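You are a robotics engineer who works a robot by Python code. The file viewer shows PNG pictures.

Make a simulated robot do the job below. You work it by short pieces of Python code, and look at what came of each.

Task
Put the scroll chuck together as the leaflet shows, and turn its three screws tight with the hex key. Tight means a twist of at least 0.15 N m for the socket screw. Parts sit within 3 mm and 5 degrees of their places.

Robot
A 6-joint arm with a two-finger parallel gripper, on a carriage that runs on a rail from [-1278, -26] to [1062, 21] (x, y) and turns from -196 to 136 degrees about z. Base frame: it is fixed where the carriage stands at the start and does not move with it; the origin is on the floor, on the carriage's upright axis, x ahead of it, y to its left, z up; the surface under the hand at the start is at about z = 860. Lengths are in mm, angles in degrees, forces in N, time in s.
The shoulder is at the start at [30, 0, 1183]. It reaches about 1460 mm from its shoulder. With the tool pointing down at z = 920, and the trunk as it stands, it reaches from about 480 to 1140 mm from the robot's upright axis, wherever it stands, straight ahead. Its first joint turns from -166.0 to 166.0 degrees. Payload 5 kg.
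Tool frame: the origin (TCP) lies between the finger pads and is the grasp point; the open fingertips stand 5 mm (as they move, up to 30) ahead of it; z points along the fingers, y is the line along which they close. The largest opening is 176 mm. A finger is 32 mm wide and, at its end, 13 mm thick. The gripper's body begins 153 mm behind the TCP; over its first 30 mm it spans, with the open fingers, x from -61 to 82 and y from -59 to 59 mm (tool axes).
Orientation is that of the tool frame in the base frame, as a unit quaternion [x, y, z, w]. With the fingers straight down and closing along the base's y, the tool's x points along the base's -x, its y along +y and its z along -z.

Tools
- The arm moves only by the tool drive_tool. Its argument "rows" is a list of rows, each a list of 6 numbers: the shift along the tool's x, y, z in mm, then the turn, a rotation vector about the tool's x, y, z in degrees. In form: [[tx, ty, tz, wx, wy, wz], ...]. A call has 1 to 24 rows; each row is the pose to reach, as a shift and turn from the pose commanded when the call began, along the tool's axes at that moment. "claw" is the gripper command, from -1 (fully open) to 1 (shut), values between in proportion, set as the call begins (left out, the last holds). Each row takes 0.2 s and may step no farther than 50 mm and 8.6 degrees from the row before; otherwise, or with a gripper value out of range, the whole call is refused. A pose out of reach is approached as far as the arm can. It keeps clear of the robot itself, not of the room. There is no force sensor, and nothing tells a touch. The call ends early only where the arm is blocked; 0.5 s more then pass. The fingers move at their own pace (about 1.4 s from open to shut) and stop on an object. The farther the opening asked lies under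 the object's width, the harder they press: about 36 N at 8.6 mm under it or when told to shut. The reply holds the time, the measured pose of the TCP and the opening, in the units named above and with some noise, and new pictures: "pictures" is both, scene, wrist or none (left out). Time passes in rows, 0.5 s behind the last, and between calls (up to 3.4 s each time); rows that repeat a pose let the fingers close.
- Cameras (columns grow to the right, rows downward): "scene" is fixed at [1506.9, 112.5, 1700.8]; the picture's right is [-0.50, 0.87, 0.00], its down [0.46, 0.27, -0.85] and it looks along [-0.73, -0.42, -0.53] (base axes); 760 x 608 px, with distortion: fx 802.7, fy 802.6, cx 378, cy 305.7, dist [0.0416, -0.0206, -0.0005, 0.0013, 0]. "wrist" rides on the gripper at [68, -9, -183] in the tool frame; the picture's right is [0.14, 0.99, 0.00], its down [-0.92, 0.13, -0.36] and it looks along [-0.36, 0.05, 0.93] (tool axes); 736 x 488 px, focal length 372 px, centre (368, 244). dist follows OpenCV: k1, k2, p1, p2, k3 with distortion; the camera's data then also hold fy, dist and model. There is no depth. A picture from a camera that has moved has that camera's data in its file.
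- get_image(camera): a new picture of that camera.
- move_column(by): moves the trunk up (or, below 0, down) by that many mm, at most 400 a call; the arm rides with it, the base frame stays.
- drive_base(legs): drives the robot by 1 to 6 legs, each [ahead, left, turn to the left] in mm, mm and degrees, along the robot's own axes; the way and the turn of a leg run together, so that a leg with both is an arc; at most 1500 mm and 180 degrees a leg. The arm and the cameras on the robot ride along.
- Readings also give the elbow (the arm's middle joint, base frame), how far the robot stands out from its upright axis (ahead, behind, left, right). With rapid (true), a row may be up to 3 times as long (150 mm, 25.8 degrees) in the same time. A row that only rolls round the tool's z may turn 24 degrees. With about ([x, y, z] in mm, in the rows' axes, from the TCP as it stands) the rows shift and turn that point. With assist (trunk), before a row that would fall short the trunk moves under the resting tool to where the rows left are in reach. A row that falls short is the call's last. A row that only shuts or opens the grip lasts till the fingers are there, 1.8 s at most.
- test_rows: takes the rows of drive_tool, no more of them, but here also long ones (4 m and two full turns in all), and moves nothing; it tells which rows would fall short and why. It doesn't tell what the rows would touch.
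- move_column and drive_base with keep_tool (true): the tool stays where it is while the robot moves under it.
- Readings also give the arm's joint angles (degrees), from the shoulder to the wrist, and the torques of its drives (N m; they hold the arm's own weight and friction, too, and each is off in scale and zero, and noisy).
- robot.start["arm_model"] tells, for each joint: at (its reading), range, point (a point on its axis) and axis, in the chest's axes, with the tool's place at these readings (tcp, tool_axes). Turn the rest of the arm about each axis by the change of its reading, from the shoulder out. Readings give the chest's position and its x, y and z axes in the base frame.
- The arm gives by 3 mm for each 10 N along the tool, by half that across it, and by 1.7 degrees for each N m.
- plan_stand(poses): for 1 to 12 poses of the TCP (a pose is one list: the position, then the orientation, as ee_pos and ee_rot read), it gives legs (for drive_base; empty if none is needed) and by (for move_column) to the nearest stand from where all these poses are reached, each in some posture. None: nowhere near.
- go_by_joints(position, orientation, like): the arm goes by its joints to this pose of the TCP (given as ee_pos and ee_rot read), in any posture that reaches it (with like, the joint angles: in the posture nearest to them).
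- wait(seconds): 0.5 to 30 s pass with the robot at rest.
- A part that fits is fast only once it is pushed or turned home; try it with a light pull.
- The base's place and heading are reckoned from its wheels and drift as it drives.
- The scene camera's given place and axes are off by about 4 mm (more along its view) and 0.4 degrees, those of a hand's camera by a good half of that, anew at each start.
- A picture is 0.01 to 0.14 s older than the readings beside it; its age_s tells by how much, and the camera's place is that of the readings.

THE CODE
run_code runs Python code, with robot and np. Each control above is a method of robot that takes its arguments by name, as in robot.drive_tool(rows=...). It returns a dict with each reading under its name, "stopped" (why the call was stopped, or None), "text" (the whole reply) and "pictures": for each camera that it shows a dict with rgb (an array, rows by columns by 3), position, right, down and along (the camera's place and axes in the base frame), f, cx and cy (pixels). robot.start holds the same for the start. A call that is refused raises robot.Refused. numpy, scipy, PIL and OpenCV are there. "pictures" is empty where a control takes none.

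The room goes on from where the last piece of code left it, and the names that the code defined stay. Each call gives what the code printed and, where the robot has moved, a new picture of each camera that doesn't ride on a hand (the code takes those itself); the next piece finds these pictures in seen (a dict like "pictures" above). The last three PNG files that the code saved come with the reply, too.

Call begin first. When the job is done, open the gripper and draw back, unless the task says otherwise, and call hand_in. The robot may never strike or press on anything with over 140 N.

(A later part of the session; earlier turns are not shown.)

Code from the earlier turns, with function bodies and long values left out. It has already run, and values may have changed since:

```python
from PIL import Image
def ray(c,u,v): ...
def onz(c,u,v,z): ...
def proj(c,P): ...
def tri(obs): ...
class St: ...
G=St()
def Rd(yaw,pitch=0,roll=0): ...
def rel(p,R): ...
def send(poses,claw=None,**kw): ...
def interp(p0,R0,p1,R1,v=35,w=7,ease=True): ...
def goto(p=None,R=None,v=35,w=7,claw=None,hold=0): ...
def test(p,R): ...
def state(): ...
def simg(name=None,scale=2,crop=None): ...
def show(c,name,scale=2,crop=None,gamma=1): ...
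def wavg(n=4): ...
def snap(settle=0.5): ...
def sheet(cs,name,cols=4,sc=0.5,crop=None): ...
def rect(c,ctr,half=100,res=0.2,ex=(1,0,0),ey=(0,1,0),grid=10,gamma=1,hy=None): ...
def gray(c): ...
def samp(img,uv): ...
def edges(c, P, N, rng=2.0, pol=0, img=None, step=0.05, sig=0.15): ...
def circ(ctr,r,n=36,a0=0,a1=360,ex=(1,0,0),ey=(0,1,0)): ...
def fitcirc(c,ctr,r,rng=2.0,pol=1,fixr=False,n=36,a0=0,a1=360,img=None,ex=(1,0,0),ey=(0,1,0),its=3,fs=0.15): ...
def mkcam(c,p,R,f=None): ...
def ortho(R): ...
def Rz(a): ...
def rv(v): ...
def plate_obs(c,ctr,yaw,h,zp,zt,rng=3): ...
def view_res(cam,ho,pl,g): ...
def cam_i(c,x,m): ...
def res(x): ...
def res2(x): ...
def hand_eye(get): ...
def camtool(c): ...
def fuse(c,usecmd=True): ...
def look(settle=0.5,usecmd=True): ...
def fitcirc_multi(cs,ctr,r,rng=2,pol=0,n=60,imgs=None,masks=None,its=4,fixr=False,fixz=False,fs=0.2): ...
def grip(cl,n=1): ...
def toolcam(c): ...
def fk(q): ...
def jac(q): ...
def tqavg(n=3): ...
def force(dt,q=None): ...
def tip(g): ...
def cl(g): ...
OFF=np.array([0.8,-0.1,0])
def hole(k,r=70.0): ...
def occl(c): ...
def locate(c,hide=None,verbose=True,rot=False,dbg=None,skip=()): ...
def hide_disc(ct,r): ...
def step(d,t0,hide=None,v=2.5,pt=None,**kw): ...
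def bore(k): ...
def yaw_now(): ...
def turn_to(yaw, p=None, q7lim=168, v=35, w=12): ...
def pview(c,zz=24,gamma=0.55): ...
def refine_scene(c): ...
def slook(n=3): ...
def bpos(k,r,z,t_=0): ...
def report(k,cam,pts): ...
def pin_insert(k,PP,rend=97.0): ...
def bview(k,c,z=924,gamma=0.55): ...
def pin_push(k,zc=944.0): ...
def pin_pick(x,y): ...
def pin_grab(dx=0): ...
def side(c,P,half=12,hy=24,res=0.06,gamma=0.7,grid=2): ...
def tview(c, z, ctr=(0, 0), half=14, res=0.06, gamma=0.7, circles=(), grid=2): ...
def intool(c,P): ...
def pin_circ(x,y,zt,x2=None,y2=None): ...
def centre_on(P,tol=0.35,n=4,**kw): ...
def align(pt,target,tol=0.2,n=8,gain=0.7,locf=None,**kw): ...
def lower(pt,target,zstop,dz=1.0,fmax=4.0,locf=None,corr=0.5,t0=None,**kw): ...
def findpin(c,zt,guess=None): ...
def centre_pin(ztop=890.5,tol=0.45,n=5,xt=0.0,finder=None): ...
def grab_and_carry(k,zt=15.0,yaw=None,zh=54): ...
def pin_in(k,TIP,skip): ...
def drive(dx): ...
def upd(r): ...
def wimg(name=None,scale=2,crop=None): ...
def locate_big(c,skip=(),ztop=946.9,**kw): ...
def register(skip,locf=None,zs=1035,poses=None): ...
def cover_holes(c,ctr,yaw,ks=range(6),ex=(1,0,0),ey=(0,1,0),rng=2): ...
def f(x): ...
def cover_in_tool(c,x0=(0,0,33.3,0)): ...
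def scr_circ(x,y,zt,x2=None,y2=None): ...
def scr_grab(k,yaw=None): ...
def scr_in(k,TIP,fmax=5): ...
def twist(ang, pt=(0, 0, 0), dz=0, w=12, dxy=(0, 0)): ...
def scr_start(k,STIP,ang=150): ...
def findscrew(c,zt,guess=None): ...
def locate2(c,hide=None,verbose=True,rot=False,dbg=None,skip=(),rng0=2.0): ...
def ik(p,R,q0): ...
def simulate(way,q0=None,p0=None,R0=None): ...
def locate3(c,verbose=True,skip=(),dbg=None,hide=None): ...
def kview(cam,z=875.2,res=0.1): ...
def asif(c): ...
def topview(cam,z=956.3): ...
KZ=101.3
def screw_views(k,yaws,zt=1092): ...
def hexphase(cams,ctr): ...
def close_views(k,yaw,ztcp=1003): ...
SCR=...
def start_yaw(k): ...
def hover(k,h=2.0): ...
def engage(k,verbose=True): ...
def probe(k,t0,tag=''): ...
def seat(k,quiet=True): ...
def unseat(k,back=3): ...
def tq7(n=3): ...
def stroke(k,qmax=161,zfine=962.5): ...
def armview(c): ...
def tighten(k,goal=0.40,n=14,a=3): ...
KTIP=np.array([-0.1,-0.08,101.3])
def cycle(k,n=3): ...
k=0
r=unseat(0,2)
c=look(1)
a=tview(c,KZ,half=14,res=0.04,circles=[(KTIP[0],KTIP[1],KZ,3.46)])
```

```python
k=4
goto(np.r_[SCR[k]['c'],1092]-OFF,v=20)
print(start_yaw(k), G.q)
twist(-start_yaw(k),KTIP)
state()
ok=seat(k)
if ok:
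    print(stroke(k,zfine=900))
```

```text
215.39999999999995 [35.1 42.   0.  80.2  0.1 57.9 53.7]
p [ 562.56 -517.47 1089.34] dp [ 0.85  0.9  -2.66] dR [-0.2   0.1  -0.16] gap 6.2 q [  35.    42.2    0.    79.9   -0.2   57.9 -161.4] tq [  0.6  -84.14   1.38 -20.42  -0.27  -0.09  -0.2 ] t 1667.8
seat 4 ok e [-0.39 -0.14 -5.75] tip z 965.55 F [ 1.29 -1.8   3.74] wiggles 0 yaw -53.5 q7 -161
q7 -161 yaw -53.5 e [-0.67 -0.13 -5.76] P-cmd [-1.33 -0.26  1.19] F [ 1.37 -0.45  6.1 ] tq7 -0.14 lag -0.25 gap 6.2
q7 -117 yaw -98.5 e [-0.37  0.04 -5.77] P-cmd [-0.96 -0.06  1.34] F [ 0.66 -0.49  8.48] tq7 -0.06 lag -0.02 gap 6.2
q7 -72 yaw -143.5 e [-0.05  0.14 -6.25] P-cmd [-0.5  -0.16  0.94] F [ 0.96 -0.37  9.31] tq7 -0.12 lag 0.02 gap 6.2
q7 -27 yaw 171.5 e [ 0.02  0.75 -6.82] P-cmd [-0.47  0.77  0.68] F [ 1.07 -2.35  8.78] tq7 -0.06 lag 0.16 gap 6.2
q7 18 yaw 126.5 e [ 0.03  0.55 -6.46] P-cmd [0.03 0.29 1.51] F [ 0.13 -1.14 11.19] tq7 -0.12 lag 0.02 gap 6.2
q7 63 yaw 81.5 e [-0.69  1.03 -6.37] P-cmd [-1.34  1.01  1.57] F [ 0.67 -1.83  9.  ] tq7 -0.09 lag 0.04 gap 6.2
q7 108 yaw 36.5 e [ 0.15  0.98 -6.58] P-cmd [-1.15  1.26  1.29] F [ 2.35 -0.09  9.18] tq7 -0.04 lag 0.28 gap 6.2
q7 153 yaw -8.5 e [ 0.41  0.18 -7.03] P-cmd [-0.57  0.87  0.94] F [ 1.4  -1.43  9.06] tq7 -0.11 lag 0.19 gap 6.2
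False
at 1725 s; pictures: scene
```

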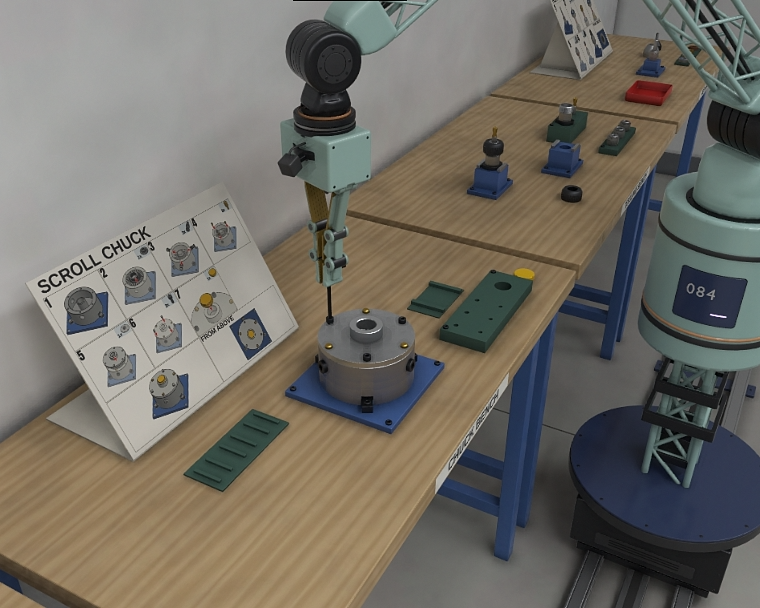

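```python
r=cycle(4,2); print(r,SCR[4])
```

```text
end yaw -16.7 e [ 0.05  0.24 -7.48] P-cmd [-0.94  0.58  0.68] F [ 0.93 -1.71  8.55] tq7 -0.13 lag -0.01 gap 6.2
out yaw -16.7 e [-1.31  0.54  0.16] P-cmd [-1.67  0.16 -2.83] F [-0.12 -0.01  0.12] tq7 -0.10 lag -0.05 gap 6.2
unseat problem
None {'c': array([ 562.59, -518.24]), 'ph': np.float64(43.30000000000001), 'top': np.float64(968.5161480507709), 'turned': np.float64(325.7)}
at 1728 s; pictures: scene
```

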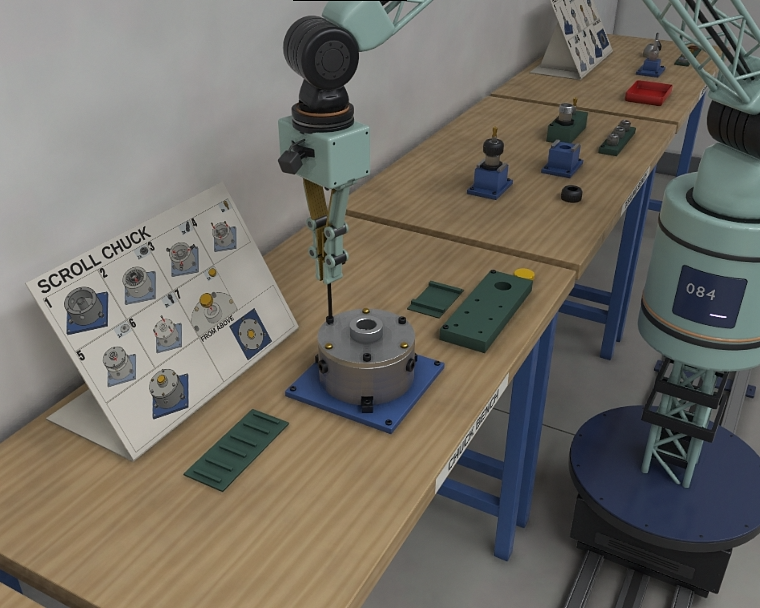

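```python
def unseat(k,back=3):
    twist(-back,KTIP); e,F,d=probe(k,G.t0,'end'); SCR[k]['top']+=e[2]+4.7; SCR[k]['ph']=yaw_now()%60
    goto(G.cp+[0,0,d[2]+4.7+4.5],v=2); e,F,d=probe(k,G.t0,'out')
    if e[2]<1.5 and abs(F[2])<2:
        goto(G.cp+[0,0,3-e[2]],v=2); e,F,d=probe(k,G.t0,'out')
    return e[2]>1
goto(G.cp+[0,0,3],v=2); e,F,d=probe(4,G.t0,'out')
if e[2]>1.5:
    twist(-start_yaw(4),KTIP)
    if seat(4):
        r=stroke(4,zfine=900)
        if not r: r=cycle(4,1)
        print(r,SCR[4])
```

```text
out yaw -16.7 e [-0.94  0.74  2.35] P-cmd [-1.39  0.5  -3.64] F [-0.55 -0.04  0.21] tq7 -0.14 lag -0.07 gap 6.2
seat 4 ok e [ 0.07 -0.75 -4.06] tip z 964.45 F [-0.88 -0.78  2.93] wiggles 7 yaw -92.7 q7 -122
q7 -122 yaw -92.7 e [ 0.01 -0.77 -4.11] P-cmd [-1.68 -0.51  1.15] F [-1.25 -2.08 10.49] tq7 -0.16 lag -0.01 gap 6.2
q7 -77 yaw -137.7 e [ 0.26  0.4  -4.52] P-cmd [-1.96  0.23  0.93] F [ 0.01 -1.39 10.72] tq7 -0.11 lag -0.12 gap 6.2
q7 -32 yaw 177.3 e [ 0.94  0.29 -5.2 ] P-cmd [-0.94  0.17  0.57] F [ 0.15 -1.82 10.41] tq7 -0.12 lag 0.23 gap 6.2
q7 13 yaw 132.3 e [ 0.86 -0.33 -4.83] P-cmd [-0.86 -0.11  1.48] F [ 0.35 -1.95  7.84] tq7 -0.07 lag 0.04 gap 6.2
q7 58 yaw 87.3 e [ 0.07 -0.16 -4.81] P-cmd [-1.59 -0.37  1.49] F [-0.01 -2.07  8.14] tq7 -0.12 lag 0.19 gap 6.2
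q7 102 yaw 42.3 e [ 0.17  0.4  -5.01] P-cmd [-1.55 -0.11  1.27] F [-1.08 -1.12 10.62] tq7 -0.11 lag 0.19 gap 6.2
q7 148 yaw -2.7 e [ 0.76 -0.14 -5.39] P-cmd [-0.58 -0.34  1.01] F [-0.72  0.35 10.91] tq7 -0.06 lag 0.05 gap 6.2
end yaw -15.2 e [ 0.7  -0.01 -5.62] P-cmd [-1.02  0.15  0.94] F [-0.31 -0.67 10.94] tq7 -0.13 lag 0.13 gap 6.2
out yaw -15.2 e [0.22 1.04 1.4 ] P-cmd [-1.23  0.84 -3.1 ] F [-0.14  0.07  0.17] tq7 -0.13 lag 0.15 gap 6.2
out yaw -15.2 e [0.21 0.85 3.15] P-cmd [-1.27  0.5  -2.95] F [0.02 0.28 0.31] tq7 -0.14 lag 0.17 gap 6.2
seat 4 FAILED e [ 0.04  0.47 -0.07] tip z 967.53 F [-0.17 -0.68  5.04] wiggles 21 yaw -147.2 q7 -68
 align e [ 0.39 -0.07  2.19]
 e [ 0.44 -0.52  0.57] P-cmd [-2.15 -0.01 -2.22] F [ 0.16 -0.19 -0.32] gap 6.2
 e [ 0.47 -0.51  0.41] P-cmd [-2.05 -0.15 -1.38] F [ 0.23 -0.22  3.39] gap 6.2
 yaw -79.2 e [ 0.55 -0.38  0.45] P-cmd [-1.74 -0.04 -1.33] F [-0.02  0.01  3.88] tq7 -0.12 lag -0.05 gap 6.2
 yaw -83.2 e [ 0.26 -0.51  0.46] P-cmd [-2.15 -0.25 -1.33] F [-0.25 -0.17  3.56] tq7 -0.15 lag 0.12 gap 6.2
 yaw -71.2 e [ 0.88 -0.42  0.53] P-cmd [-1.18  0.04 -1.26] F [-1.08 -0.63  3.53] tq7 -0.04 lag -0.11 gap 6.2
 yaw -67.2 e [ 0.82 -0.41  0.52] P-cmd [-0.9   0.05 -1.27] F [-0.24 -0.21  3.5 ] tq7 -0.12 lag 0.11 gap 6.2
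 yaw -63.2 e [ 0.14 -0.22  0.49] P-cmd [-1.6 -0.3 -1.3] F [-0.18  0.03  0.51] tq7 -0.01 lag -0.27 gap 6.2
 yaw -63.2 e [0.27 0.23 0.45] P-cmd [-1.6  -0.03 -0.34] F [-1.12 -1.2   5.41] tq7 -0.09 lag 0.16 gap 6.2
 yaw -87.2 e [0.43 0.44 0.45] P-cmd [-0.96  0.29 -0.33] F [ 0.1  -0.08  5.52] tq7 -0.11 lag -0.14 gap 6.2
 yaw -91.2 e [0.55 0.22 0.5 ] P-cmd [-0.93 -0.07 -0.29] F [0.15 0.43 5.64] tq7 -0.16 lag 0.05 gap 6.2
 yaw -95.2 e [0.4  0.06 0.39] P-cmd [-1.06 -0.17 -0.4 ] F [0.04 0.38 5.47] tq7 -0.15 lag -0.07 gap 6.2
 yaw -99.2 e [ 0.7  -0.05  0.38] P-cmd [-0.59 -0.28 -0.41] F [-0.21  0.15  7.68] tq7 -0.13 lag -0.03 gap 6.2
 yaw -103.2 e [ 0.69 -0.29  0.29] P-cmd [-0.75 -0.83 -0.5 ] F [0.28 0.92 7.98] tq7 -0.06 lag -0.06 gap 6.2
 yaw -107.2 e [ 0.16 -0.22  0.35] P-cmd [-0.92 -0.27 -0.44] F [ 0.36 -1.32  8.36] tq7 -0.15 lag -0.02 gap 6.2
 yaw -111.2 e [-0.01 -0.08  0.31] P-cmd [-0.72 -0.06 -0.48] F [0.7  0.47 8.08] tq7 -0.11 lag 0.13 gap 6.2
 yaw -115.2 e [-0.02 -0.27  0.18] P-cmd [-1.22 -0.5  -0.61] F [0.24 1.08 7.73] tq7 -0.11 lag 0.07 gap 6.2
 yaw -119.2 e [-0.11 -0.04  0.26] P-cmd [-0.86  0.08 -0.53] F [ 0.12 -1.67  7.67] tq7 -0.08 lag 0.05 gap 6.2
 yaw -123.2 e [0.01 0.16 0.19] P-cmd [-0.74  0.58 -0.6 ] F [-0.16 -0.41  6.63] tq7 -0.04 lag -0.05 gap 6.2
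 yaw -127.2 e [-0.18  0.03  0.09] P-cmd [-1.22 -0.25 -0.7 ] F [-0.09 -0.39  7.45] tq7 -0.06 lag 0.10 gap 6.2
 yaw -131.2 e [0.07 0.07 0.13] P-cmd [-1.16 -0.27 -0.66] F [0.21 1.05 7.3 ] tq7 -0.17 lag 0.03 gap 6.2
 yaw -135.2 e [-0.15 -0.01  0.13] P-cmd [-1.34 -0.21 -0.66] F [-0.67  0.3   7.59] tq7 -0.03 lag -0.00 gap 6.2
 yaw -139.2 e [0.12 0.11 0.07] P-cmd [-0.86  0.04 -0.72] F [-1.01  0.3   7.91] tq7 -0.15 lag -0.08 gap 6.2
 yaw -143.2 e [-0.2  -0.09 -0.14] P-cmd [-1.23 -0.65 -0.92] F [-0.38 -0.5   8.66] tq7 -0.13 lag 0.10 gap 6.2
 yaw -147.2 e [ 0.04  0.47 -0.07] P-cmd [-1.04  0.64 -0.86] F [-0.17 -0.68  5.04] tq7 -0.16 lag 0.00 gap 6.2

None {'c': array([ 562.59, -518.24]), 'ph': np.float64(44.80000000000003), 'top': np.float64(967.5937562435793), 'turned': np.float64(610.7)}
at 1836 s; pictures: scene
```

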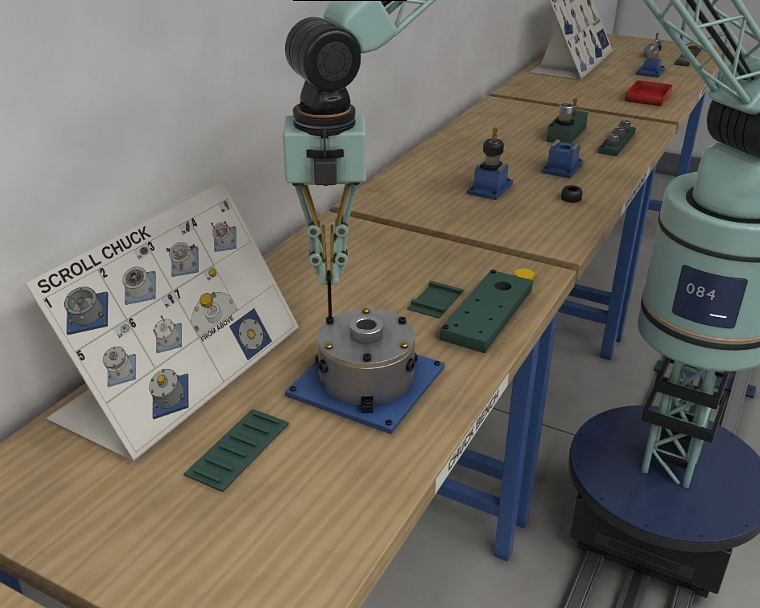

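```python
goto(G.cp+[0,0,8],v=3)
goto(G.cp+[0,0,6],v=6)
# shift the tool so that the camera sees the screw beside the key
off=-G.cR[:,0]*22
goto(G.cp+[off[0],off[1],0],v=10)
c=locate2(look(1),verbose=False)
a=rect(c,np.r_[SCR[4]['c'],967.8],10,0.03,grid=2,gamma=0.5)
Image.fromarray(a).save('s4.png')
Image.fromarray(np.asarray(c['rgb']).astype(np.uint8)).save('w.png')
```

```text
at 1839 s; pictures: scene, s4.png, w.png
```

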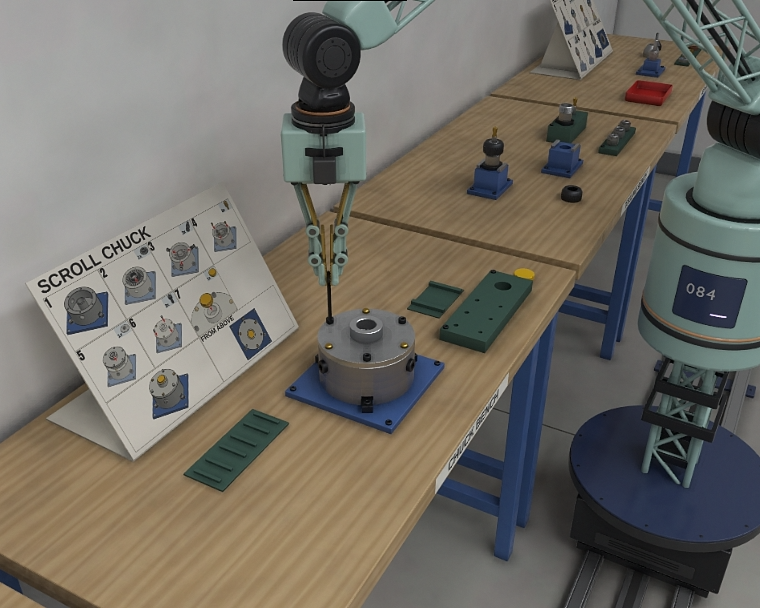

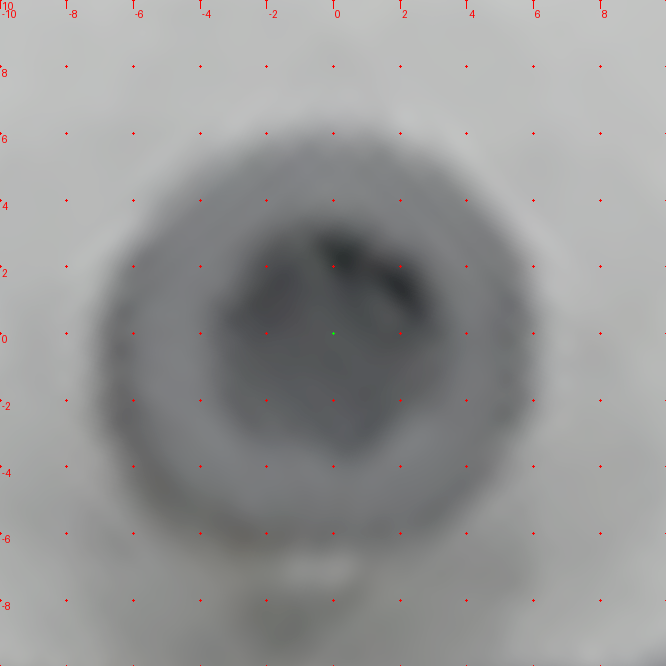

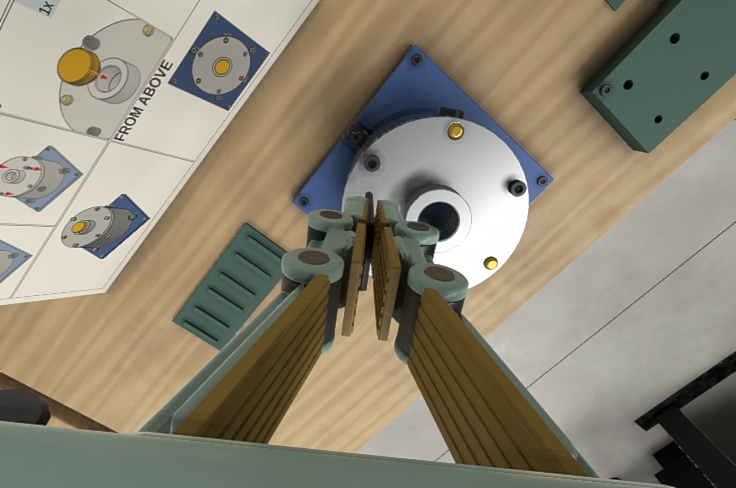

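```python
SCR[4]['c']=SCR[4]['c']+[-0.25,-0.3]; SCR[4]['ph']=43.5; SCR[4]['top']=967.7
goto(G.cp-[off[0],off[1],0],v=10)
twist(-start_yaw(4),KTIP)
state()
e,F=engage(4)
print(e,F)
```

```text
p [ 562.37 -515.67 1081.24] dp [-1.02  2.25 -2.44] dR [-0.05 -0.25 -0.17] gap 6.2 q [  35.    42.5    0.    80.3    0.1   57.  -138.7] tq [  0.42 -84.8    1.44 -20.47  -0.39  -0.05  -0.14] t 1842.7
 align e [-0.25 -0.56  1.52]
 align e [ 0.51 -0.01  1.41]
 align e [0.43 0.04 2.33]
 e [ 0.16 -0.02  1.16] P-cmd [-0.77 -0.09 -2.41] F [ 0.08 -0.07 -0.34] gap 6.2
 e [0.26 0.96 0.12] P-cmd [-0.17  0.88 -2.45] F [0.03 0.11 0.5 ] gap 6.2
 e [0.27 0.91 0.09] P-cmd [-0.1   1.12 -1.48] F [-0.1  -0.13  3.05] gap 6.2
[0.27 0.91 0.09] [-0.1  -0.13  3.05]
at 1851 s; pictures: scene
```

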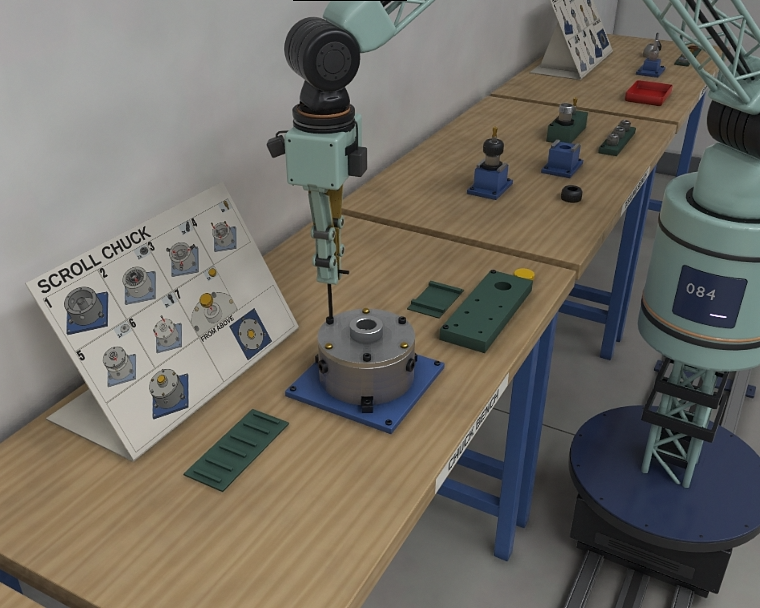

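```python
def slide_in(k,n=12):
    t0=G.t0; e,F,d=probe(k,t0,'s')
    for i in range(n):
        if e[2]<-1.0: break
        dz=-0.5 if F[2]<2 else (0.4 if F[2]>5 else 0)
        goto(G.cp+[-np.clip(e[0]*0.5,-.5,.5),-np.clip(e[1]*0.5,-.5,.5),dz],v=1.5); e,F,d=probe(k,t0,'s')
    return e,F
e,F=slide_in(4)
```

```text
s yaw -76.5 e [0.27 0.94 0.1 ] P-cmd [-0.1   1.16 -1.47] F [-0.16 -0.09  3.41] tq7 -0.11 lag -0.11 gap 6.2
s yaw -76.5 e [ 0.03 -0.45  0.04] P-cmd [-0.3  -0.21 -1.53] F [0.02 1.13 3.61] tq7 -0.11 lag -0.09 gap 6.2
s yaw -76.5 e [ 0.03 -0.52  0.03] P-cmd [-0.29 -0.49 -1.54] F [0.11 0.87 3.62] tq7 -0.09 lag -0.08 gap 6.2
s yaw -76.5 e [ 0.   -0.46  0.08] P-cmd [-0.41 -0.38 -1.49] F [-0.18  0.21  6.09] tq7 0.01 lag -0.08 gap 6.2
s yaw -76.5 e [ 0.02 -0.5   0.03] P-cmd [-0.36 -0.57 -1.94] F [0.05 0.   3.26] tq7 -0.09 lag -0.09 gap 6.2
s yaw -76.5 e [0.04 0.4  0.08] P-cmd [-0.39  0.49 -1.89] F [-0.25 -0.92  3.85] tq7 -0.07 lag -0.14 gap 6.2
s yaw -76.5 e [0.03 0.41 0.12] P-cmd [-0.41  0.56 -1.85] F [-0.08 -0.28  3.25] tq7 -0.12 lag -0.13 gap 6.2
s yaw -76.5 e [0.04 0.41 0.12] P-cmd [-0.4   0.74 -1.85] F [-0.17 -0.45  3.69] tq7 -0.04 lag -0.13 gap 6.2
s yaw -76.5 e [-0.81  0.07  0.1 ] P-cmd [-1.22  0.36 -1.87] F [-0.01  0.02  1.21] tq7 -0.14 lag -0.12 gap 6.2
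s yaw -76.5 e [-0.1  -0.07  0.1 ] P-cmd [-0.54  0.29 -1.37] F [-0.74  0.05  3.21] tq7 -0.08 lag -0.13 gap 6.2
s yaw -76.5 e [-0.02 -0.08  0.1 ] P-cmd [-0.54  0.26 -1.37] F [-0.84  0.11  2.91] tq7 -0.07 lag -0.12 gap 6.2
s yaw -76.5 e [ 0.03 -0.1   0.08] P-cmd [-0.53  0.2  -1.39] F [-0.78  0.03  3.15] tq7 -0.12 lag -0.13 gap 6.2
s yaw -76.5 e [0.14 0.04 0.15] P-cmd [-0.5   0.47 -1.32] F [-0.44  0.11  5.9 ] tq7 -0.10 lag -0.12 gap 6.2
at 1861 s; pictures: scene
```

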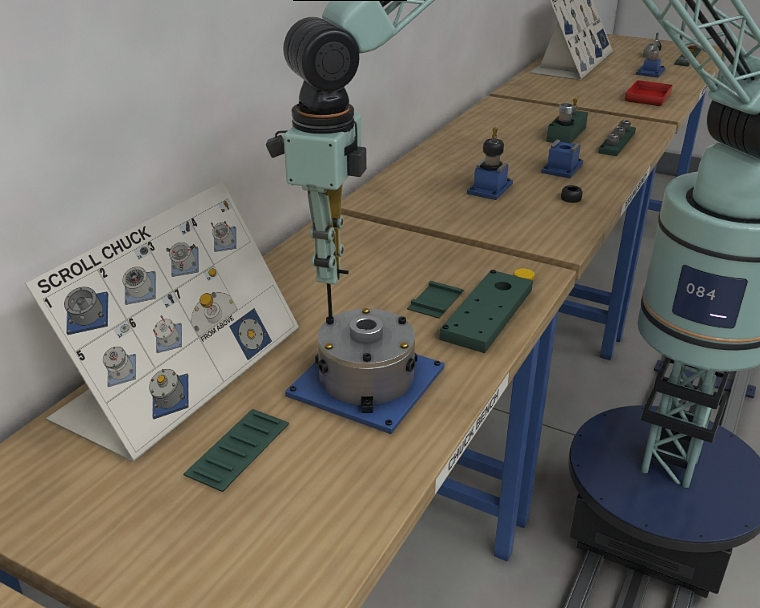

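```python
ims=[]
acc=None
for i in range(3):
    c=look(0,False); a=tview(c,KZ,half=10,res=0.03,gamma=0.5,circles=[(KTIP[0],KTIP[1],KZ,3.46),(KTIP[0],KTIP[1],KZ,6.5)]).astype(float)
    acc=a if acc is None else acc+a
Image.fromarray((acc/3).astype(np.uint8)).save('tip.png')
```

```text
at 1861 s; pictures: tip.png
```

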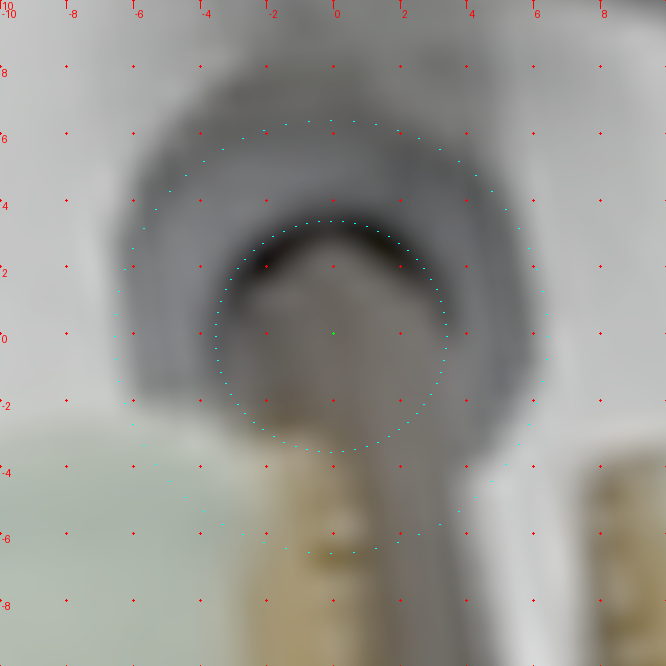

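```python
k=4
def tap(k,dyaw=0,off=(0,0)):
    # lift clear, turn, re-aim and touch down again
    t0=G.t0
    goto(G.cp+[0,0,3],v=2)
    if dyaw: twist(dyaw,KTIP)
    T=np.r_[SCR[k]['c']+off,SCR[k]['top']]
    import io,contextlib
    with contextlib.redirect_stdout(io.StringIO()):
        align(KTIP,T,tol=0.4,gain=0.5,n=4,locf=locate2)
        e,F=lower(KTIP,T,-6,corr=0.3,fmax=2.5,locf=locate2)
    print('tap yaw %.1f'%yaw_now(),'e',e+np.r_[off,0],'F',F); return e,F
fx=G.cR[:2,0]
for s in [0.4,0.4,0.3]:
    goto(G.cp+np.r_[fx*s,0],v=1.5); e,F,d=probe(4,G.t0,'fw')
    if e[2]<-1: break
acc=None
for i in range(3):
    c=look(0,False); a=tview(c,KZ,half=10,res=0.03,gamma=0.5,circles=[(KTIP[0],KTIP[1],KZ,3.46),(KTIP[0],KTIP[1],KZ,6.5)]).astype(float)
    acc=a if acc is None else acc+a
Image.fromarray((acc/3).astype(np.uint8)).save('tip.png')
```

```text
fw yaw -76.5 e [-0.08 -0.31  0.1 ] P-cmd [-1.17  0.14 -1.37] F [0.53 0.69 3.64] tq7 -0.03 lag -0.11 gap 6.2
fw yaw -76.5 e [-0.18 -0.43  0.02] P-cmd [-1.35  0.43 -1.45] F [0.58 0.2  3.31] tq7 -0.08 lag -0.11 gap 6.2
fw yaw -76.5 e [-0.16 -0.62  0.01] P-cmd [-1.18  0.39 -1.46] F [0.37 0.78 3.79] tq7 -0.09 lag -0.12 gap 6.2
at 1864 s; pictures: scene, tip.png
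```

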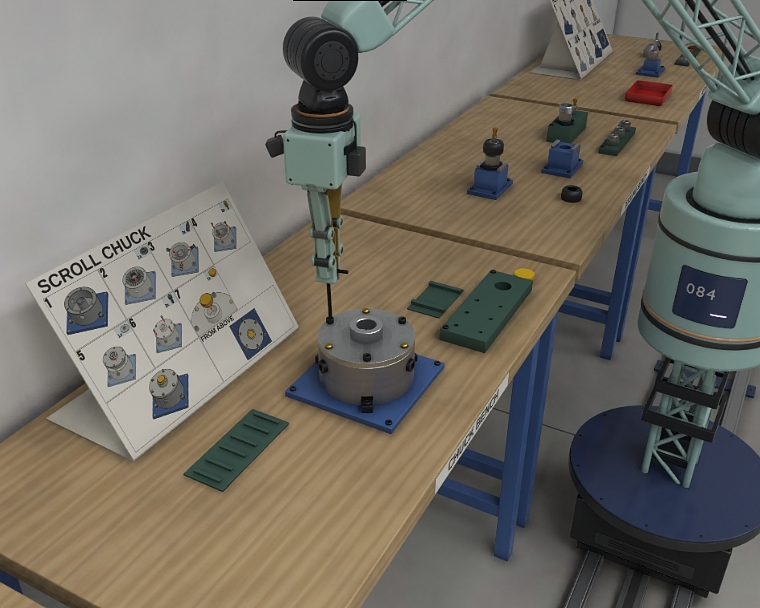

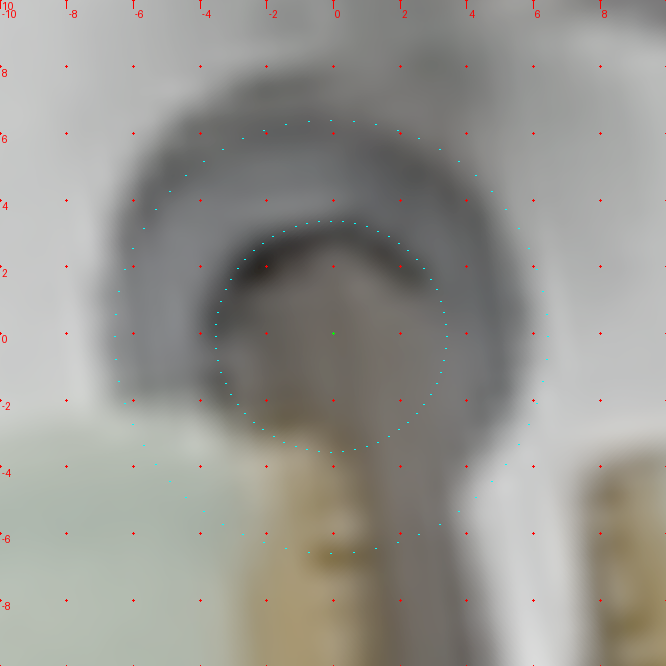

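```python
e,F=tap(4,15,off=(0.1,-0.2))
if e[2]>-1: e,F=slide_in(4,4)
acc=None
for i in range(3):
    c=look(0,False); a=tview(c,KZ,half=10,res=0.03,gamma=0.5,circles=[(KTIP[0],KTIP[1],KZ,3.46),(KTIP[0],KTIP[1],KZ,6.5)]).astype(float)
    acc=a if acc is None else acc+a
Image.fromarray((acc/3).astype(np.uint8)).save('tip.png')
```

```text
tap yaw -91.5 e [-0.57 -0.9   0.4 ] F [ 0.3  -0.13  3.3 ]
s yaw -91.5 e [-0.57 -0.92  0.36] P-cmd [-1.53 -0.44 -1.11] F [ 0.33 -0.03  3.23] tq7 -0.10 lag 0.01 gap 6.2
s yaw -91.5 e [-0.24 -0.63 -0.05] P-cmd [-0.93 -0.29 -1.52] F [-0.26 -0.66  4.05] tq7 -0.08 lag 0.01 gap 6.2
s yaw -91.5 e [-0.05  0.09  0.24] P-cmd [-1.18 -0.11 -1.23] F [-0.27 -0.54  4.08] tq7 -0.09 lag 0.01 gap 6.2
s yaw -91.5 e [-0.01  0.15  0.19] P-cmd [-1.16  0.02 -1.28] F [-0.2  -0.45  3.84] tq7 -0.13 lag 0.01 gap 6.2
s yaw -91.5 e [0.08 0.04 0.14] P-cmd [-1.04 -0.2  -1.33] F [0.15 0.14 4.81] tq7 -0.11 lag 0.01 gap 6.2
at 1875 s; pictures: scene, tip.png
```

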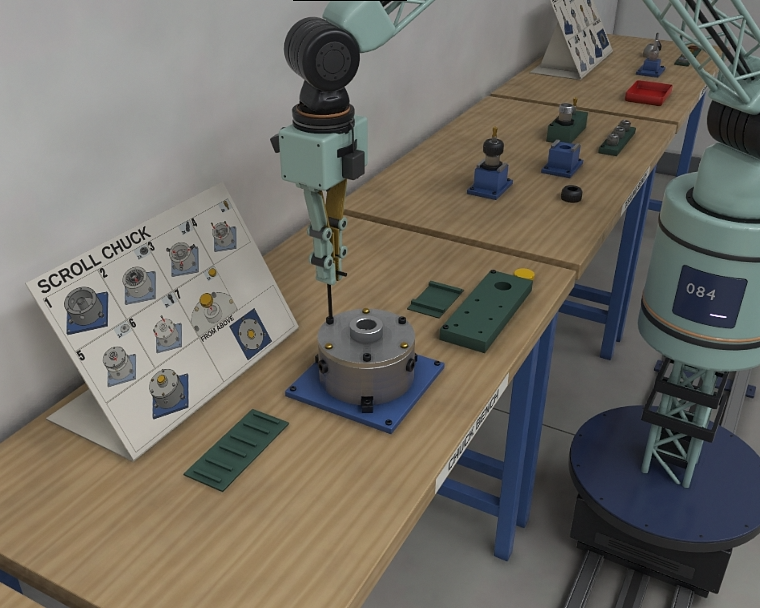

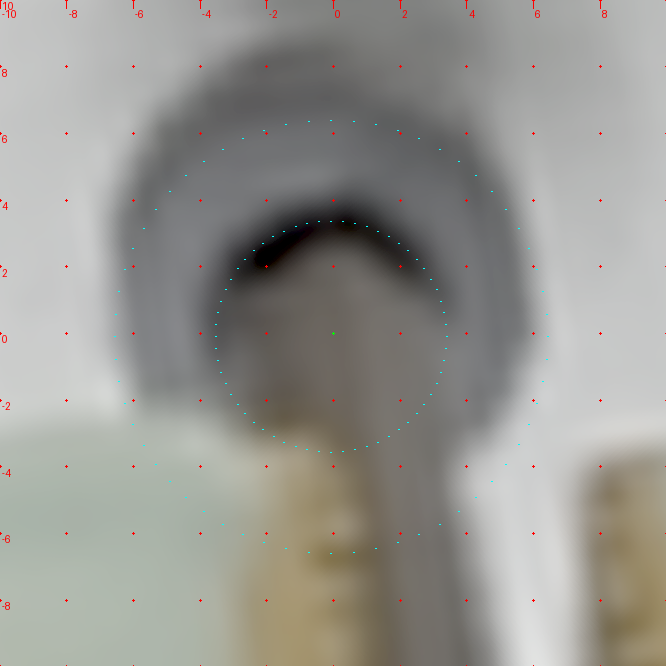

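```python
fx=G.cR[:2,0]; print(fx)
for s in [0.4,0.3,0.3,0.3]:
    goto(G.cp+np.r_[fx*s,0],v=1.5); e,F,d=probe(4,G.t0,'fw')
    if e[2]<-0.7: break
def tipview():
    acc=None
    for i in range(3):
        c=look(0,False); a=tview(c,KZ,half=10,res=0.03,gamma=0.5,circles=[(KTIP[0],KTIP[1],KZ,3.46),(KTIP[0],KTIP[1],KZ,6.5)]).astype(float)
        acc=a if acc is None else acc+a
    Image.fromarray((acc/3).astype(np.uint8)).save('tip.png')
tipview()
```

```text
[-0.03 -1.  ]
fw yaw -91.5 e [-0.22 -0.28  0.24] P-cmd [-1.5  -0.24 -1.23] F [0.53 1.08 6.65] tq7 -0.15 lag 0.02 gap 6.2
fw yaw -91.5 e [-0.14 -0.43  0.4 ] P-cmd [-1.22 -0.17 -1.07] F [0.06 1.14 6.68] tq7 -0.18 lag 0.01 gap 6.2
fw yaw -91.5 e [-0.14 -0.5   0.4 ] P-cmd [-1.21  0.09 -1.07] F [-0.25  1.21  6.49] tq7 -0.01 lag 0.02 gap 6.2
fw yaw -91.5 e [-0.14 -0.61  0.4 ] P-cmd [-1.21  0.33 -1.07] F [-0.02  1.12  6.84] tq7 -0.06 lag 0.01 gap 6.2
at 1879 s; pictures: scene, tip.png
```

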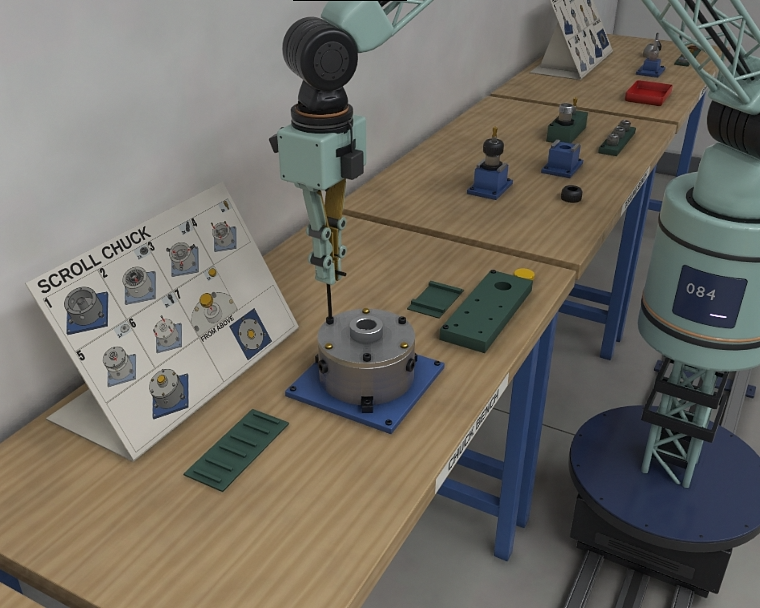

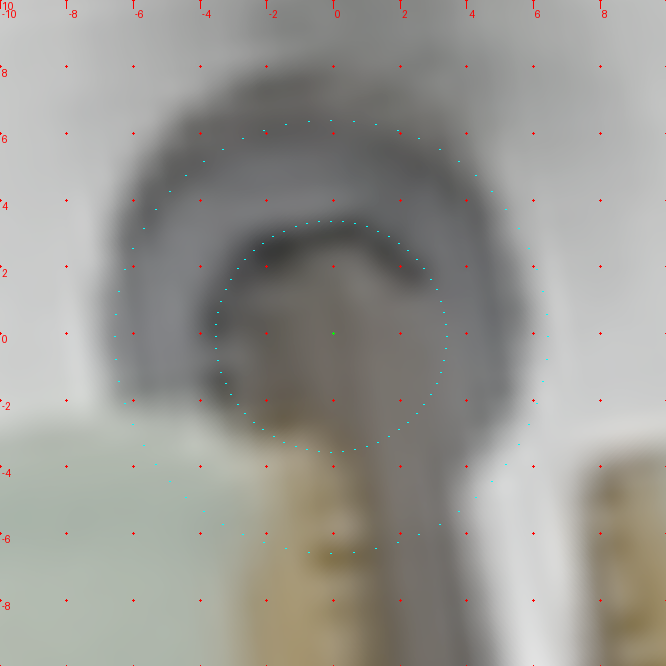

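```python
from scipy import ndimage as ndi
def hexlook(k,n=5,back=14):
    p0=G.cp.copy(); fx=G.cR[:,0].copy(); fy=G.cR[:,1].copy(); acc=[]
    for i in range(n):
        goto(p0-fx*(back+i*0.9)+fy*((i%3)-1)*0.7,v=8)
        c=locate2(look(1 if i==0 else 0,False),verbose=False)
        acc.append(rect(c,np.r_[SCR[k]['c'],SCR[k]['top']+0.2],10,0.04,grid=0,gamma=1).astype(float))
    goto(p0,v=8)
    return acc
def hexfit(a,res=0.04,half=10):
    g=a.mean(2); n=g.shape[0]; xs=(np.arange(n)+.5)*res-half; X,Y=np.meshgrid(xs,-xs)
    g=g[::4,::4]; X=X[::4,::4]; Y=Y[::4,::4]; best=None
    from scipy.optimize import least_squares
    def f(p):
        x=X-p[0]; y=Y-p[1]; d=np.max([x*np.cos(np.radians(p[2]+30+60*j))+y*np.sin(np.radians(p[2]+30+60*j)) for j in range(6)],0)-p[3]
        m=ndi.gaussian_filter(1/(1+np.exp(np.clip(d/0.1,-30,30))),0.45/(4*res))
        w=(np.hypot(X-c0[0],Y-c0[1])<5.0)&(np.hypot(X-c0[0],Y-c0[1])>2.0)
        A=np.c_[m[w],m[w]*X[w],m[w]*Y[w],m[w]*(X[w]**2-Y[w]**2),m[w]*X[w]*Y[w],np.ones(w.sum()),X[w],Y[w]]; s=np.linalg.lstsq(A,g[w],rcond=None)[0]
        return A@s-g[w]
    c0=[0,0]
    for ph in [0,15,30,45]:
        r=least_squares(f,[0,0,ph,3.15],diff_step=None,x_scale=[.1,.1,2,.1])
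        if best is None or r.cost<best.cost: best=r
    p=best.x; return p[0],p[1],p[2]%60,p[3],np.sqrt(2*best.cost/len(best.fun))
goto(G.cp+[0,0,7],v=2.5)
acc=hexlook(4)
for a in acc: print(np.round(hexfit(a),2))
m=np.mean(acc,0); print('mean',np.round(hexfit(m),2))
mm=np.clip((m-m.min())/(np.percentile(m[150:350,150:350],99)-m.min()),0,1)*255
Image.fromarray(mm.astype(np.uint8)).save('s4.png')
```

```text
[ 0.09 -0.54 36.7   3.32  3.72]
[ 0.36 -0.26 32.79  3.35  3.74]
[ 0.39 -0.21 33.69  3.29  3.27]
[ 0.29 -0.28 37.72  3.26  4.09]
[-0.03 -0.17 26.03  3.28  3.67]
mean [ 0.22 -0.28 34.73  3.29  2.8 ]
at 1884 s; pictures: scene, s4.png
```

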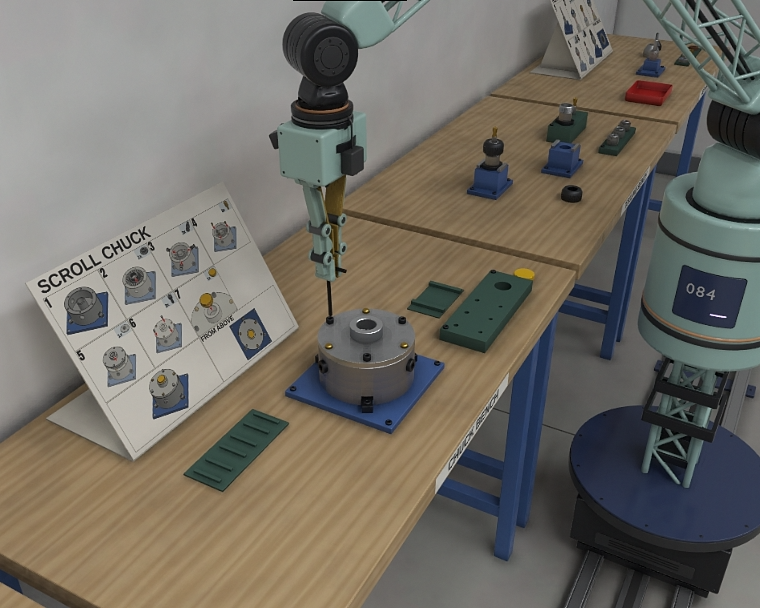

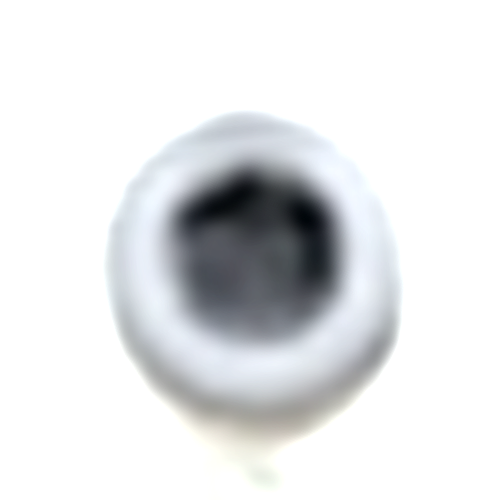

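```python
SCR[4]['c']=SCR[4]['c']+[0.25,-0.4]; SCR[4]['ph']=34.0
def seat2(k,nmax=24):
    import io,contextlib
    buf=io.StringIO()
    with contextlib.redirect_stdout(buf):
        e,F=engage(k); t0=G.t0; tries=0
        offs=[(0,0)]*4+[(0.45*np.cos(a),0.45*np.sin(a)) for a in np.radians(np.arange(0,360*4,90)+np.repeat([0,45,20,65],4)) for _ in range(2)]
        for it in range(50):
            if F[2]>2.5 and e[2]<-3.0: break
            if F[2]>2.0:
                ang=[3,-6,6,-6,6,-6][min(tries,4+(tries%2))]; o=np.array(offs[tries]); tries+=1
                twist(ang,KTIP,dxy=np.clip(-(e[:2]-o)*0.5,-.5,.5),dz=0.4 if F[2]>5 else 0)
            else: goto(G.cp+[-e[0]*0.15,-e[1]*0.15,-1],v=1.5)
            e,F,d=probe(k,t0)
            if tries>nmax: break
    ok=F[2]>2.5 and e[2]<-3.0 and e[2]>-6.2
    print('seat',k,'ok' if ok else 'FAILED','e',e,'tip z %.2f'%(e[2]+SCR[k]['top']),'F',F,'wiggles',tries,'yaw %.1f q7 %.0f'%(yaw_now(),G.q[6]))
    print(buf.getvalue())
    if ok:
        d=G.cam['P']-G.cp; goto(G.cp+[0,0,d[2]-0.6],v=1.5)
    return ok
twist(-((34.0-yaw_now()+30)%60-30),KTIP); print(yaw_now())
ok=seat2(4)
```

```text
-86.0
seat 4 ok e [-0.55 -0.18 -4.62] tip z 963.08 F [ 0.67 -1.8   3.78] wiggles 8 yaw -83.0 q7 -132
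 align e [0.59 1.47 2.3 ]
 align e [0.48 0.12 2.11]
 align e [0.49 0.11 2.05]
 align e [-0.04 -1.29  1.72]
 align e [-0.02 -1.31  1.73]
 align e [0.43 0.52 2.78]
 e [-0.26  0.91  1.5 ] P-cmd [-1.44  0.5  -2.3 ] F [-0.21 -0.16  0.34] gap 6.2
 e [-1.02  0.62  0.48] P-cmd [-2.23  0.71 -2.33] F [-0.03 -0.23  0.68] gap 6.2
 e [0.09 0.28 0.13] P-cmd [-1.4   0.47 -1.67] F [-0.56  0.05  3.73] gap 6.2
 yaw -89.0 e [0.19 0.29 0.16] P-cmd [-1.17  0.67 -1.64] F [-0.29 -0.08  3.65] tq7 -0.12 lag 0.19 gap 6.2
 yaw -83.0 e [0.52 0.25 0.06] P-cmd [-0.67  0.73 -1.74] F [-0.  -0.1  3.6] tq7 -0.11 lag 0.06 gap 6.2
 yaw -89.0 e [ 0.67 -0.25  0.09] P-cmd [-0.18  0.09 -1.71] F [-0.47  0.62  3.23] tq7 -0.05 lag -0.12 gap 6.2
 yaw -83.0 e [ 0.75 -0.44  0.04] P-cmd [ 0.29 -0.21 -1.77] F [-0.17 -0.18  3.34] tq7 -0.10 lag 0.05 gap 6.2
 yaw -89.0 e [ 0.53 -0.31  0.07] P-cmd [ 0.04 -0.18 -1.73] F [-0.23  0.13  3.91] tq7 -0.12 lag 0.15 gap 6.2
 yaw -83.0 e [ 0.03 -0.85 -0.4 ] P-cmd [-0.52 -0.91 -2.2 ] F [ 0.52 -0.2   2.03] tq7 -0.08 lag -0.20 gap 6.2
 yaw -89.0 e [-0.19 -1.01 -1.22] P-cmd [-0.95 -1.26 -3.03] F [ 0.12 -0.72  0.63] tq7 -0.15 lag -0.10 gap 6.2
 yaw -89.0 e [-0.12 -0.84 -2.43] P-cmd [-0.78 -1.13 -3.23] F [ 0.02 -0.48  0.21] tq7 -0.10 lag -0.13 gap 6.2
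 yaw -89.0 e [-0.24 -0.85 -2.45] P-cmd [-1.2  -0.97 -2.26] F [ 0.34 -1.55  0.92] tq7 -0.09 lag -0.11 gap 6.2
 yaw -89.0 e [-0.4  -0.71 -4.24] P-cmd [-1.49 -0.72 -3.05] F [ 0.88 -2.28  2.05] tq7 -0.08 lag -0.13 gap 6.2
 yaw -83.0 e [-0.7  -0.33 -4.35] P-cmd [-2.1  -0.92 -3.16] F [ 1.43 -2.54  0.92] tq7 -0.09 lag 0.00 gap 6.2
 yaw -83.0 e [-0.55 -0.18 -4.62] P-cmd [-1.76 -0.97 -2.42] F [ 0.67 -1.8   3.78] tq7 -0.16 lag 0.00 gap 6.2
at 1908 s; pictures: scene
```

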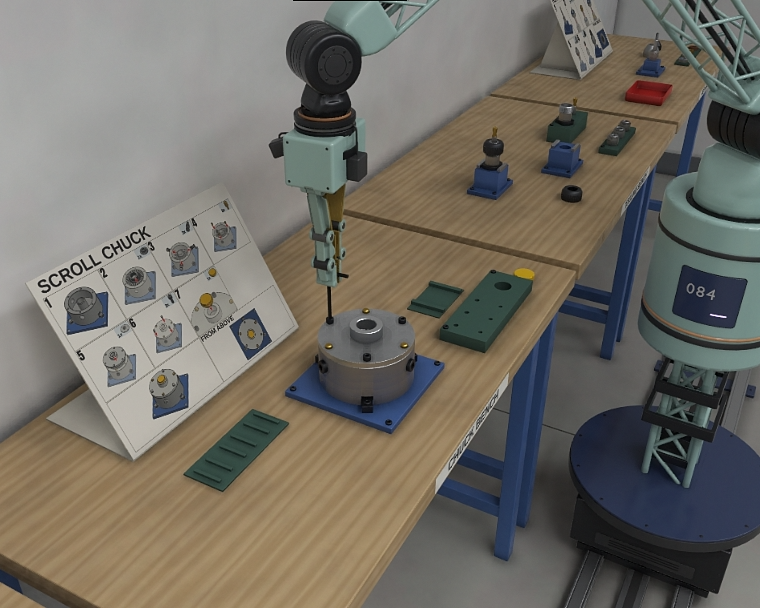

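```python
KTIP=np.array([-0.45,-0.08,101.3]); SCR[4]['c']=SCR[4]['c']+[-0.05,-0.55]
r=stroke(4,zfine=900); print(r,SCR[4])
```

```text
q7 -132 yaw -83.0 e [-0.51  1.1  -4.72] P-cmd [-1.84 -0.35  0.5 ] F [ 0.44 -2.43  9.68] tq7 -0.08 lag -0.00 gap 6.2
q7 -87 yaw -128.0 e [-0.08  1.66 -5.01] P-cmd [-0.96  0.05  0.79] F [ 0.76 -1.95  9.13] tq7 -0.14 lag 0.08 gap 6.2
q7 -42 yaw -173.0 e [ 0.62  2.01 -5.87] P-cmd [-0.76  0.62  0.33] F [ 0.98 -2.15 12.06] tq7 -0.05 lag 0.10 gap 6.2
q7 3 yaw 142.0 e [ 1.    1.36 -5.52] P-cmd [-0.33  0.77  1.35] F [ 0.88 -2.3  11.97] tq7 -0.07 lag 0.13 gap 6.2
q7 48 yaw 97.0 e [ 0.02  0.8  -5.51] P-cmd [-0.45 -0.22  1.43] F [ 0.21 -1.2  11.58] tq7 -0.09 lag 0.11 gap 6.2
q7 93 yaw 52.0 e [-0.02  1.57 -5.46] P-cmd [-0.63  0.99  1.5 ] F [ 0.01 -0.71 11.88] tq7 -0.08 lag 0.06 gap 6.2
q7 138 yaw 7.0 e [ 0.12  1.46 -5.97] P-cmd [-0.72  0.4   0.98] F [ 0.01 -0.88 14.06] tq7 -0.09 lag -0.04 gap 6.2
False {'c': array([ 562.54, -519.49]), 'ph': 34.0, 'top': 967.7, 'turned': np.float64(907.1)}
at 1948 s; pictures: scene
```

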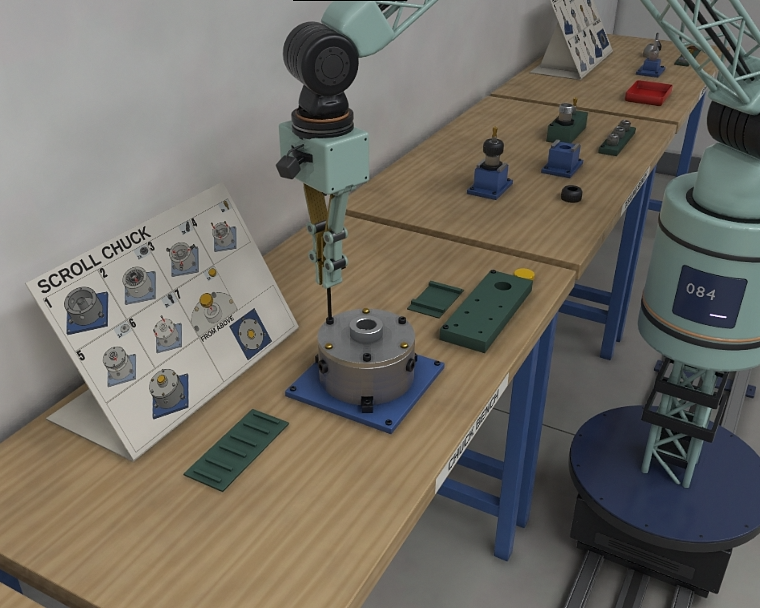

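```python
k=4
if unseat(k,2.5):
    print(SCR[k], start_yaw(k))
    twist(-start_yaw(k),KTIP)
    ok=seat2(k)
    if ok: r=stroke(k,zfine=900); print(r,SCR[k])
```

```text
end yaw -16.9 e [-0.7   1.43 -6.29] P-cmd [-1.57  0.62  0.87] F [ 0.13  0.36 13.89] tq7 -0.16 lag -0.12 gap 6.2
out yaw -16.9 e [-0.52  1.38  0.62] P-cmd [-1.    0.67 -3.88] F [-0.22  0.13  0.53] tq7 -0.10 lag -0.13 gap 6.2
out yaw -16.9 e [-0.95  2.31  1.7 ] P-cmd [-1.34  1.67 -5.18] F [-0.15  0.13  0.71] tq7 -0.09 lag -0.15 gap 6.2
{'c': array([ 562.54, -519.49]), 'ph': np.float64(43.099999999999994), 'top': np.float64(966.1074437740829), 'turned': np.float64(907.1)} 300.0
seat 4 ok e [-0.08  0.94 -4.28] tip z 961.83 F [-0.89  1.37  3.23] wiggles 1 yaw -79.9 q7 -136
 align e [-0.17 -0.29  1.74]
 e [-0.16 -0.5   0.58] P-cmd [-1.26 -0.14 -4.15] F [-0.09  0.07  0.34] gap 6.2
 e [-0.14 -0.47  0.51] P-cmd [-1.31 -0.23 -3.23] F [-0.   -0.06  2.88] gap 6.2
 yaw -79.9 e [-0.51  0.61  0.44] P-cmd [-1.58  0.6  -3.3 ] F [-0.16  0.11  0.9 ] tq7 -0.12 lag 0.26 gap 6.2
 yaw -79.9 e [ 0.13  1.19 -0.88] P-cmd [-0.96  1.49 -3.62] F [-0.25  0.15  0.13] tq7 -0.12 lag 0.26 gap 6.2
 yaw -79.9 e [ 0.    0.95 -2.08] P-cmd [-1.15  1.19 -3.81] F [-0.38  0.11 -0.43] tq7 -0.14 lag 0.24 gap 6.2
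 yaw -79.9 e [ 0.02  0.91 -2.06] P-cmd [-1.14  1.29 -2.79] F [-0.35 -0.04  0.11] tq7 -0.07 lag 0.26 gap 6.2
 yaw -79.9 e [ 0.18  1.09 -3.21] P-cmd [-0.75  1.46 -2.94] F [-0.73  1.2   0.59] tq7 -0.13 lag 0.28 gap 6.2
 yaw -79.9 e [-0.    0.84 -4.29] P-cmd [-1.11  1.3  -3.02] F [-0.17  0.73 -0.2 ] tq7 -0.04 lag 0.25 gap 6.2
 yaw -79.9 e [-0.08  0.94 -4.28] P-cmd [-1.16  1.37 -2.01] F [-0.89  1.37  3.23] tq7 -0.07 lag 0.26 gap 6.2

q7 -136 yaw -79.9 e [-0.1   0.94 -4.22] P-cmd [-1.17  1.24  0.66] F [-1.19  2.21  8.05] tq7 -0.15 lag 0.28 gap 6.2
q7 -90 yaw -124.9 e [ 0.86 -0.2  -4.55] P-cmd [-0.37  0.71  0.81] F [-1.13  0.63 13.6 ] tq7 -0.15 lag 0.03 gap 6.2
q7 -45 yaw -169.9 e [ 0.03  0.67 -5.19] P-cmd [-1.14  1.78  0.56] F [-0.52  0.12 12.82] tq7 -0.03 lag -0.01 gap 6.2
q7 -0 yaw 145.1 e [ 0.56  0.2  -5.47] P-cmd [-0.48  0.6   0.82] F [-1.41  1.07 12.97] tq7 -0.15 lag 0.03 gap 6.2
q7 44 yaw 100.1 e [ 0.03 -0.35 -5.19] P-cmd [-0.95  0.29  1.49] F [-1.32  0.69 15.05] tq7 -0.05 lag 0.15 gap 6.2
q7 90 yaw 55.1 e [ 0.08 -0.68 -5.31] P-cmd [-1.05  0.09  1.35] F [-2.04  0.3  14.96] tq7 -0.13 lag -0.01 gap 6.2
q7 134 yaw 10.1 e [-0.6   0.01 -5.52] P-cmd [-1.36  0.35  1.2 ] F [-2.17  0.92 12.22] tq7 -0.11 lag 0.06 gap 6.2
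False {'c': array([ 562.54, -519.49]), 'ph': np.float64(43.099999999999994), 'top': np.float64(966.1074437740829), 'turned': np.float64(1206.1999999999998)}
at 2010 s; pictures: scene
```

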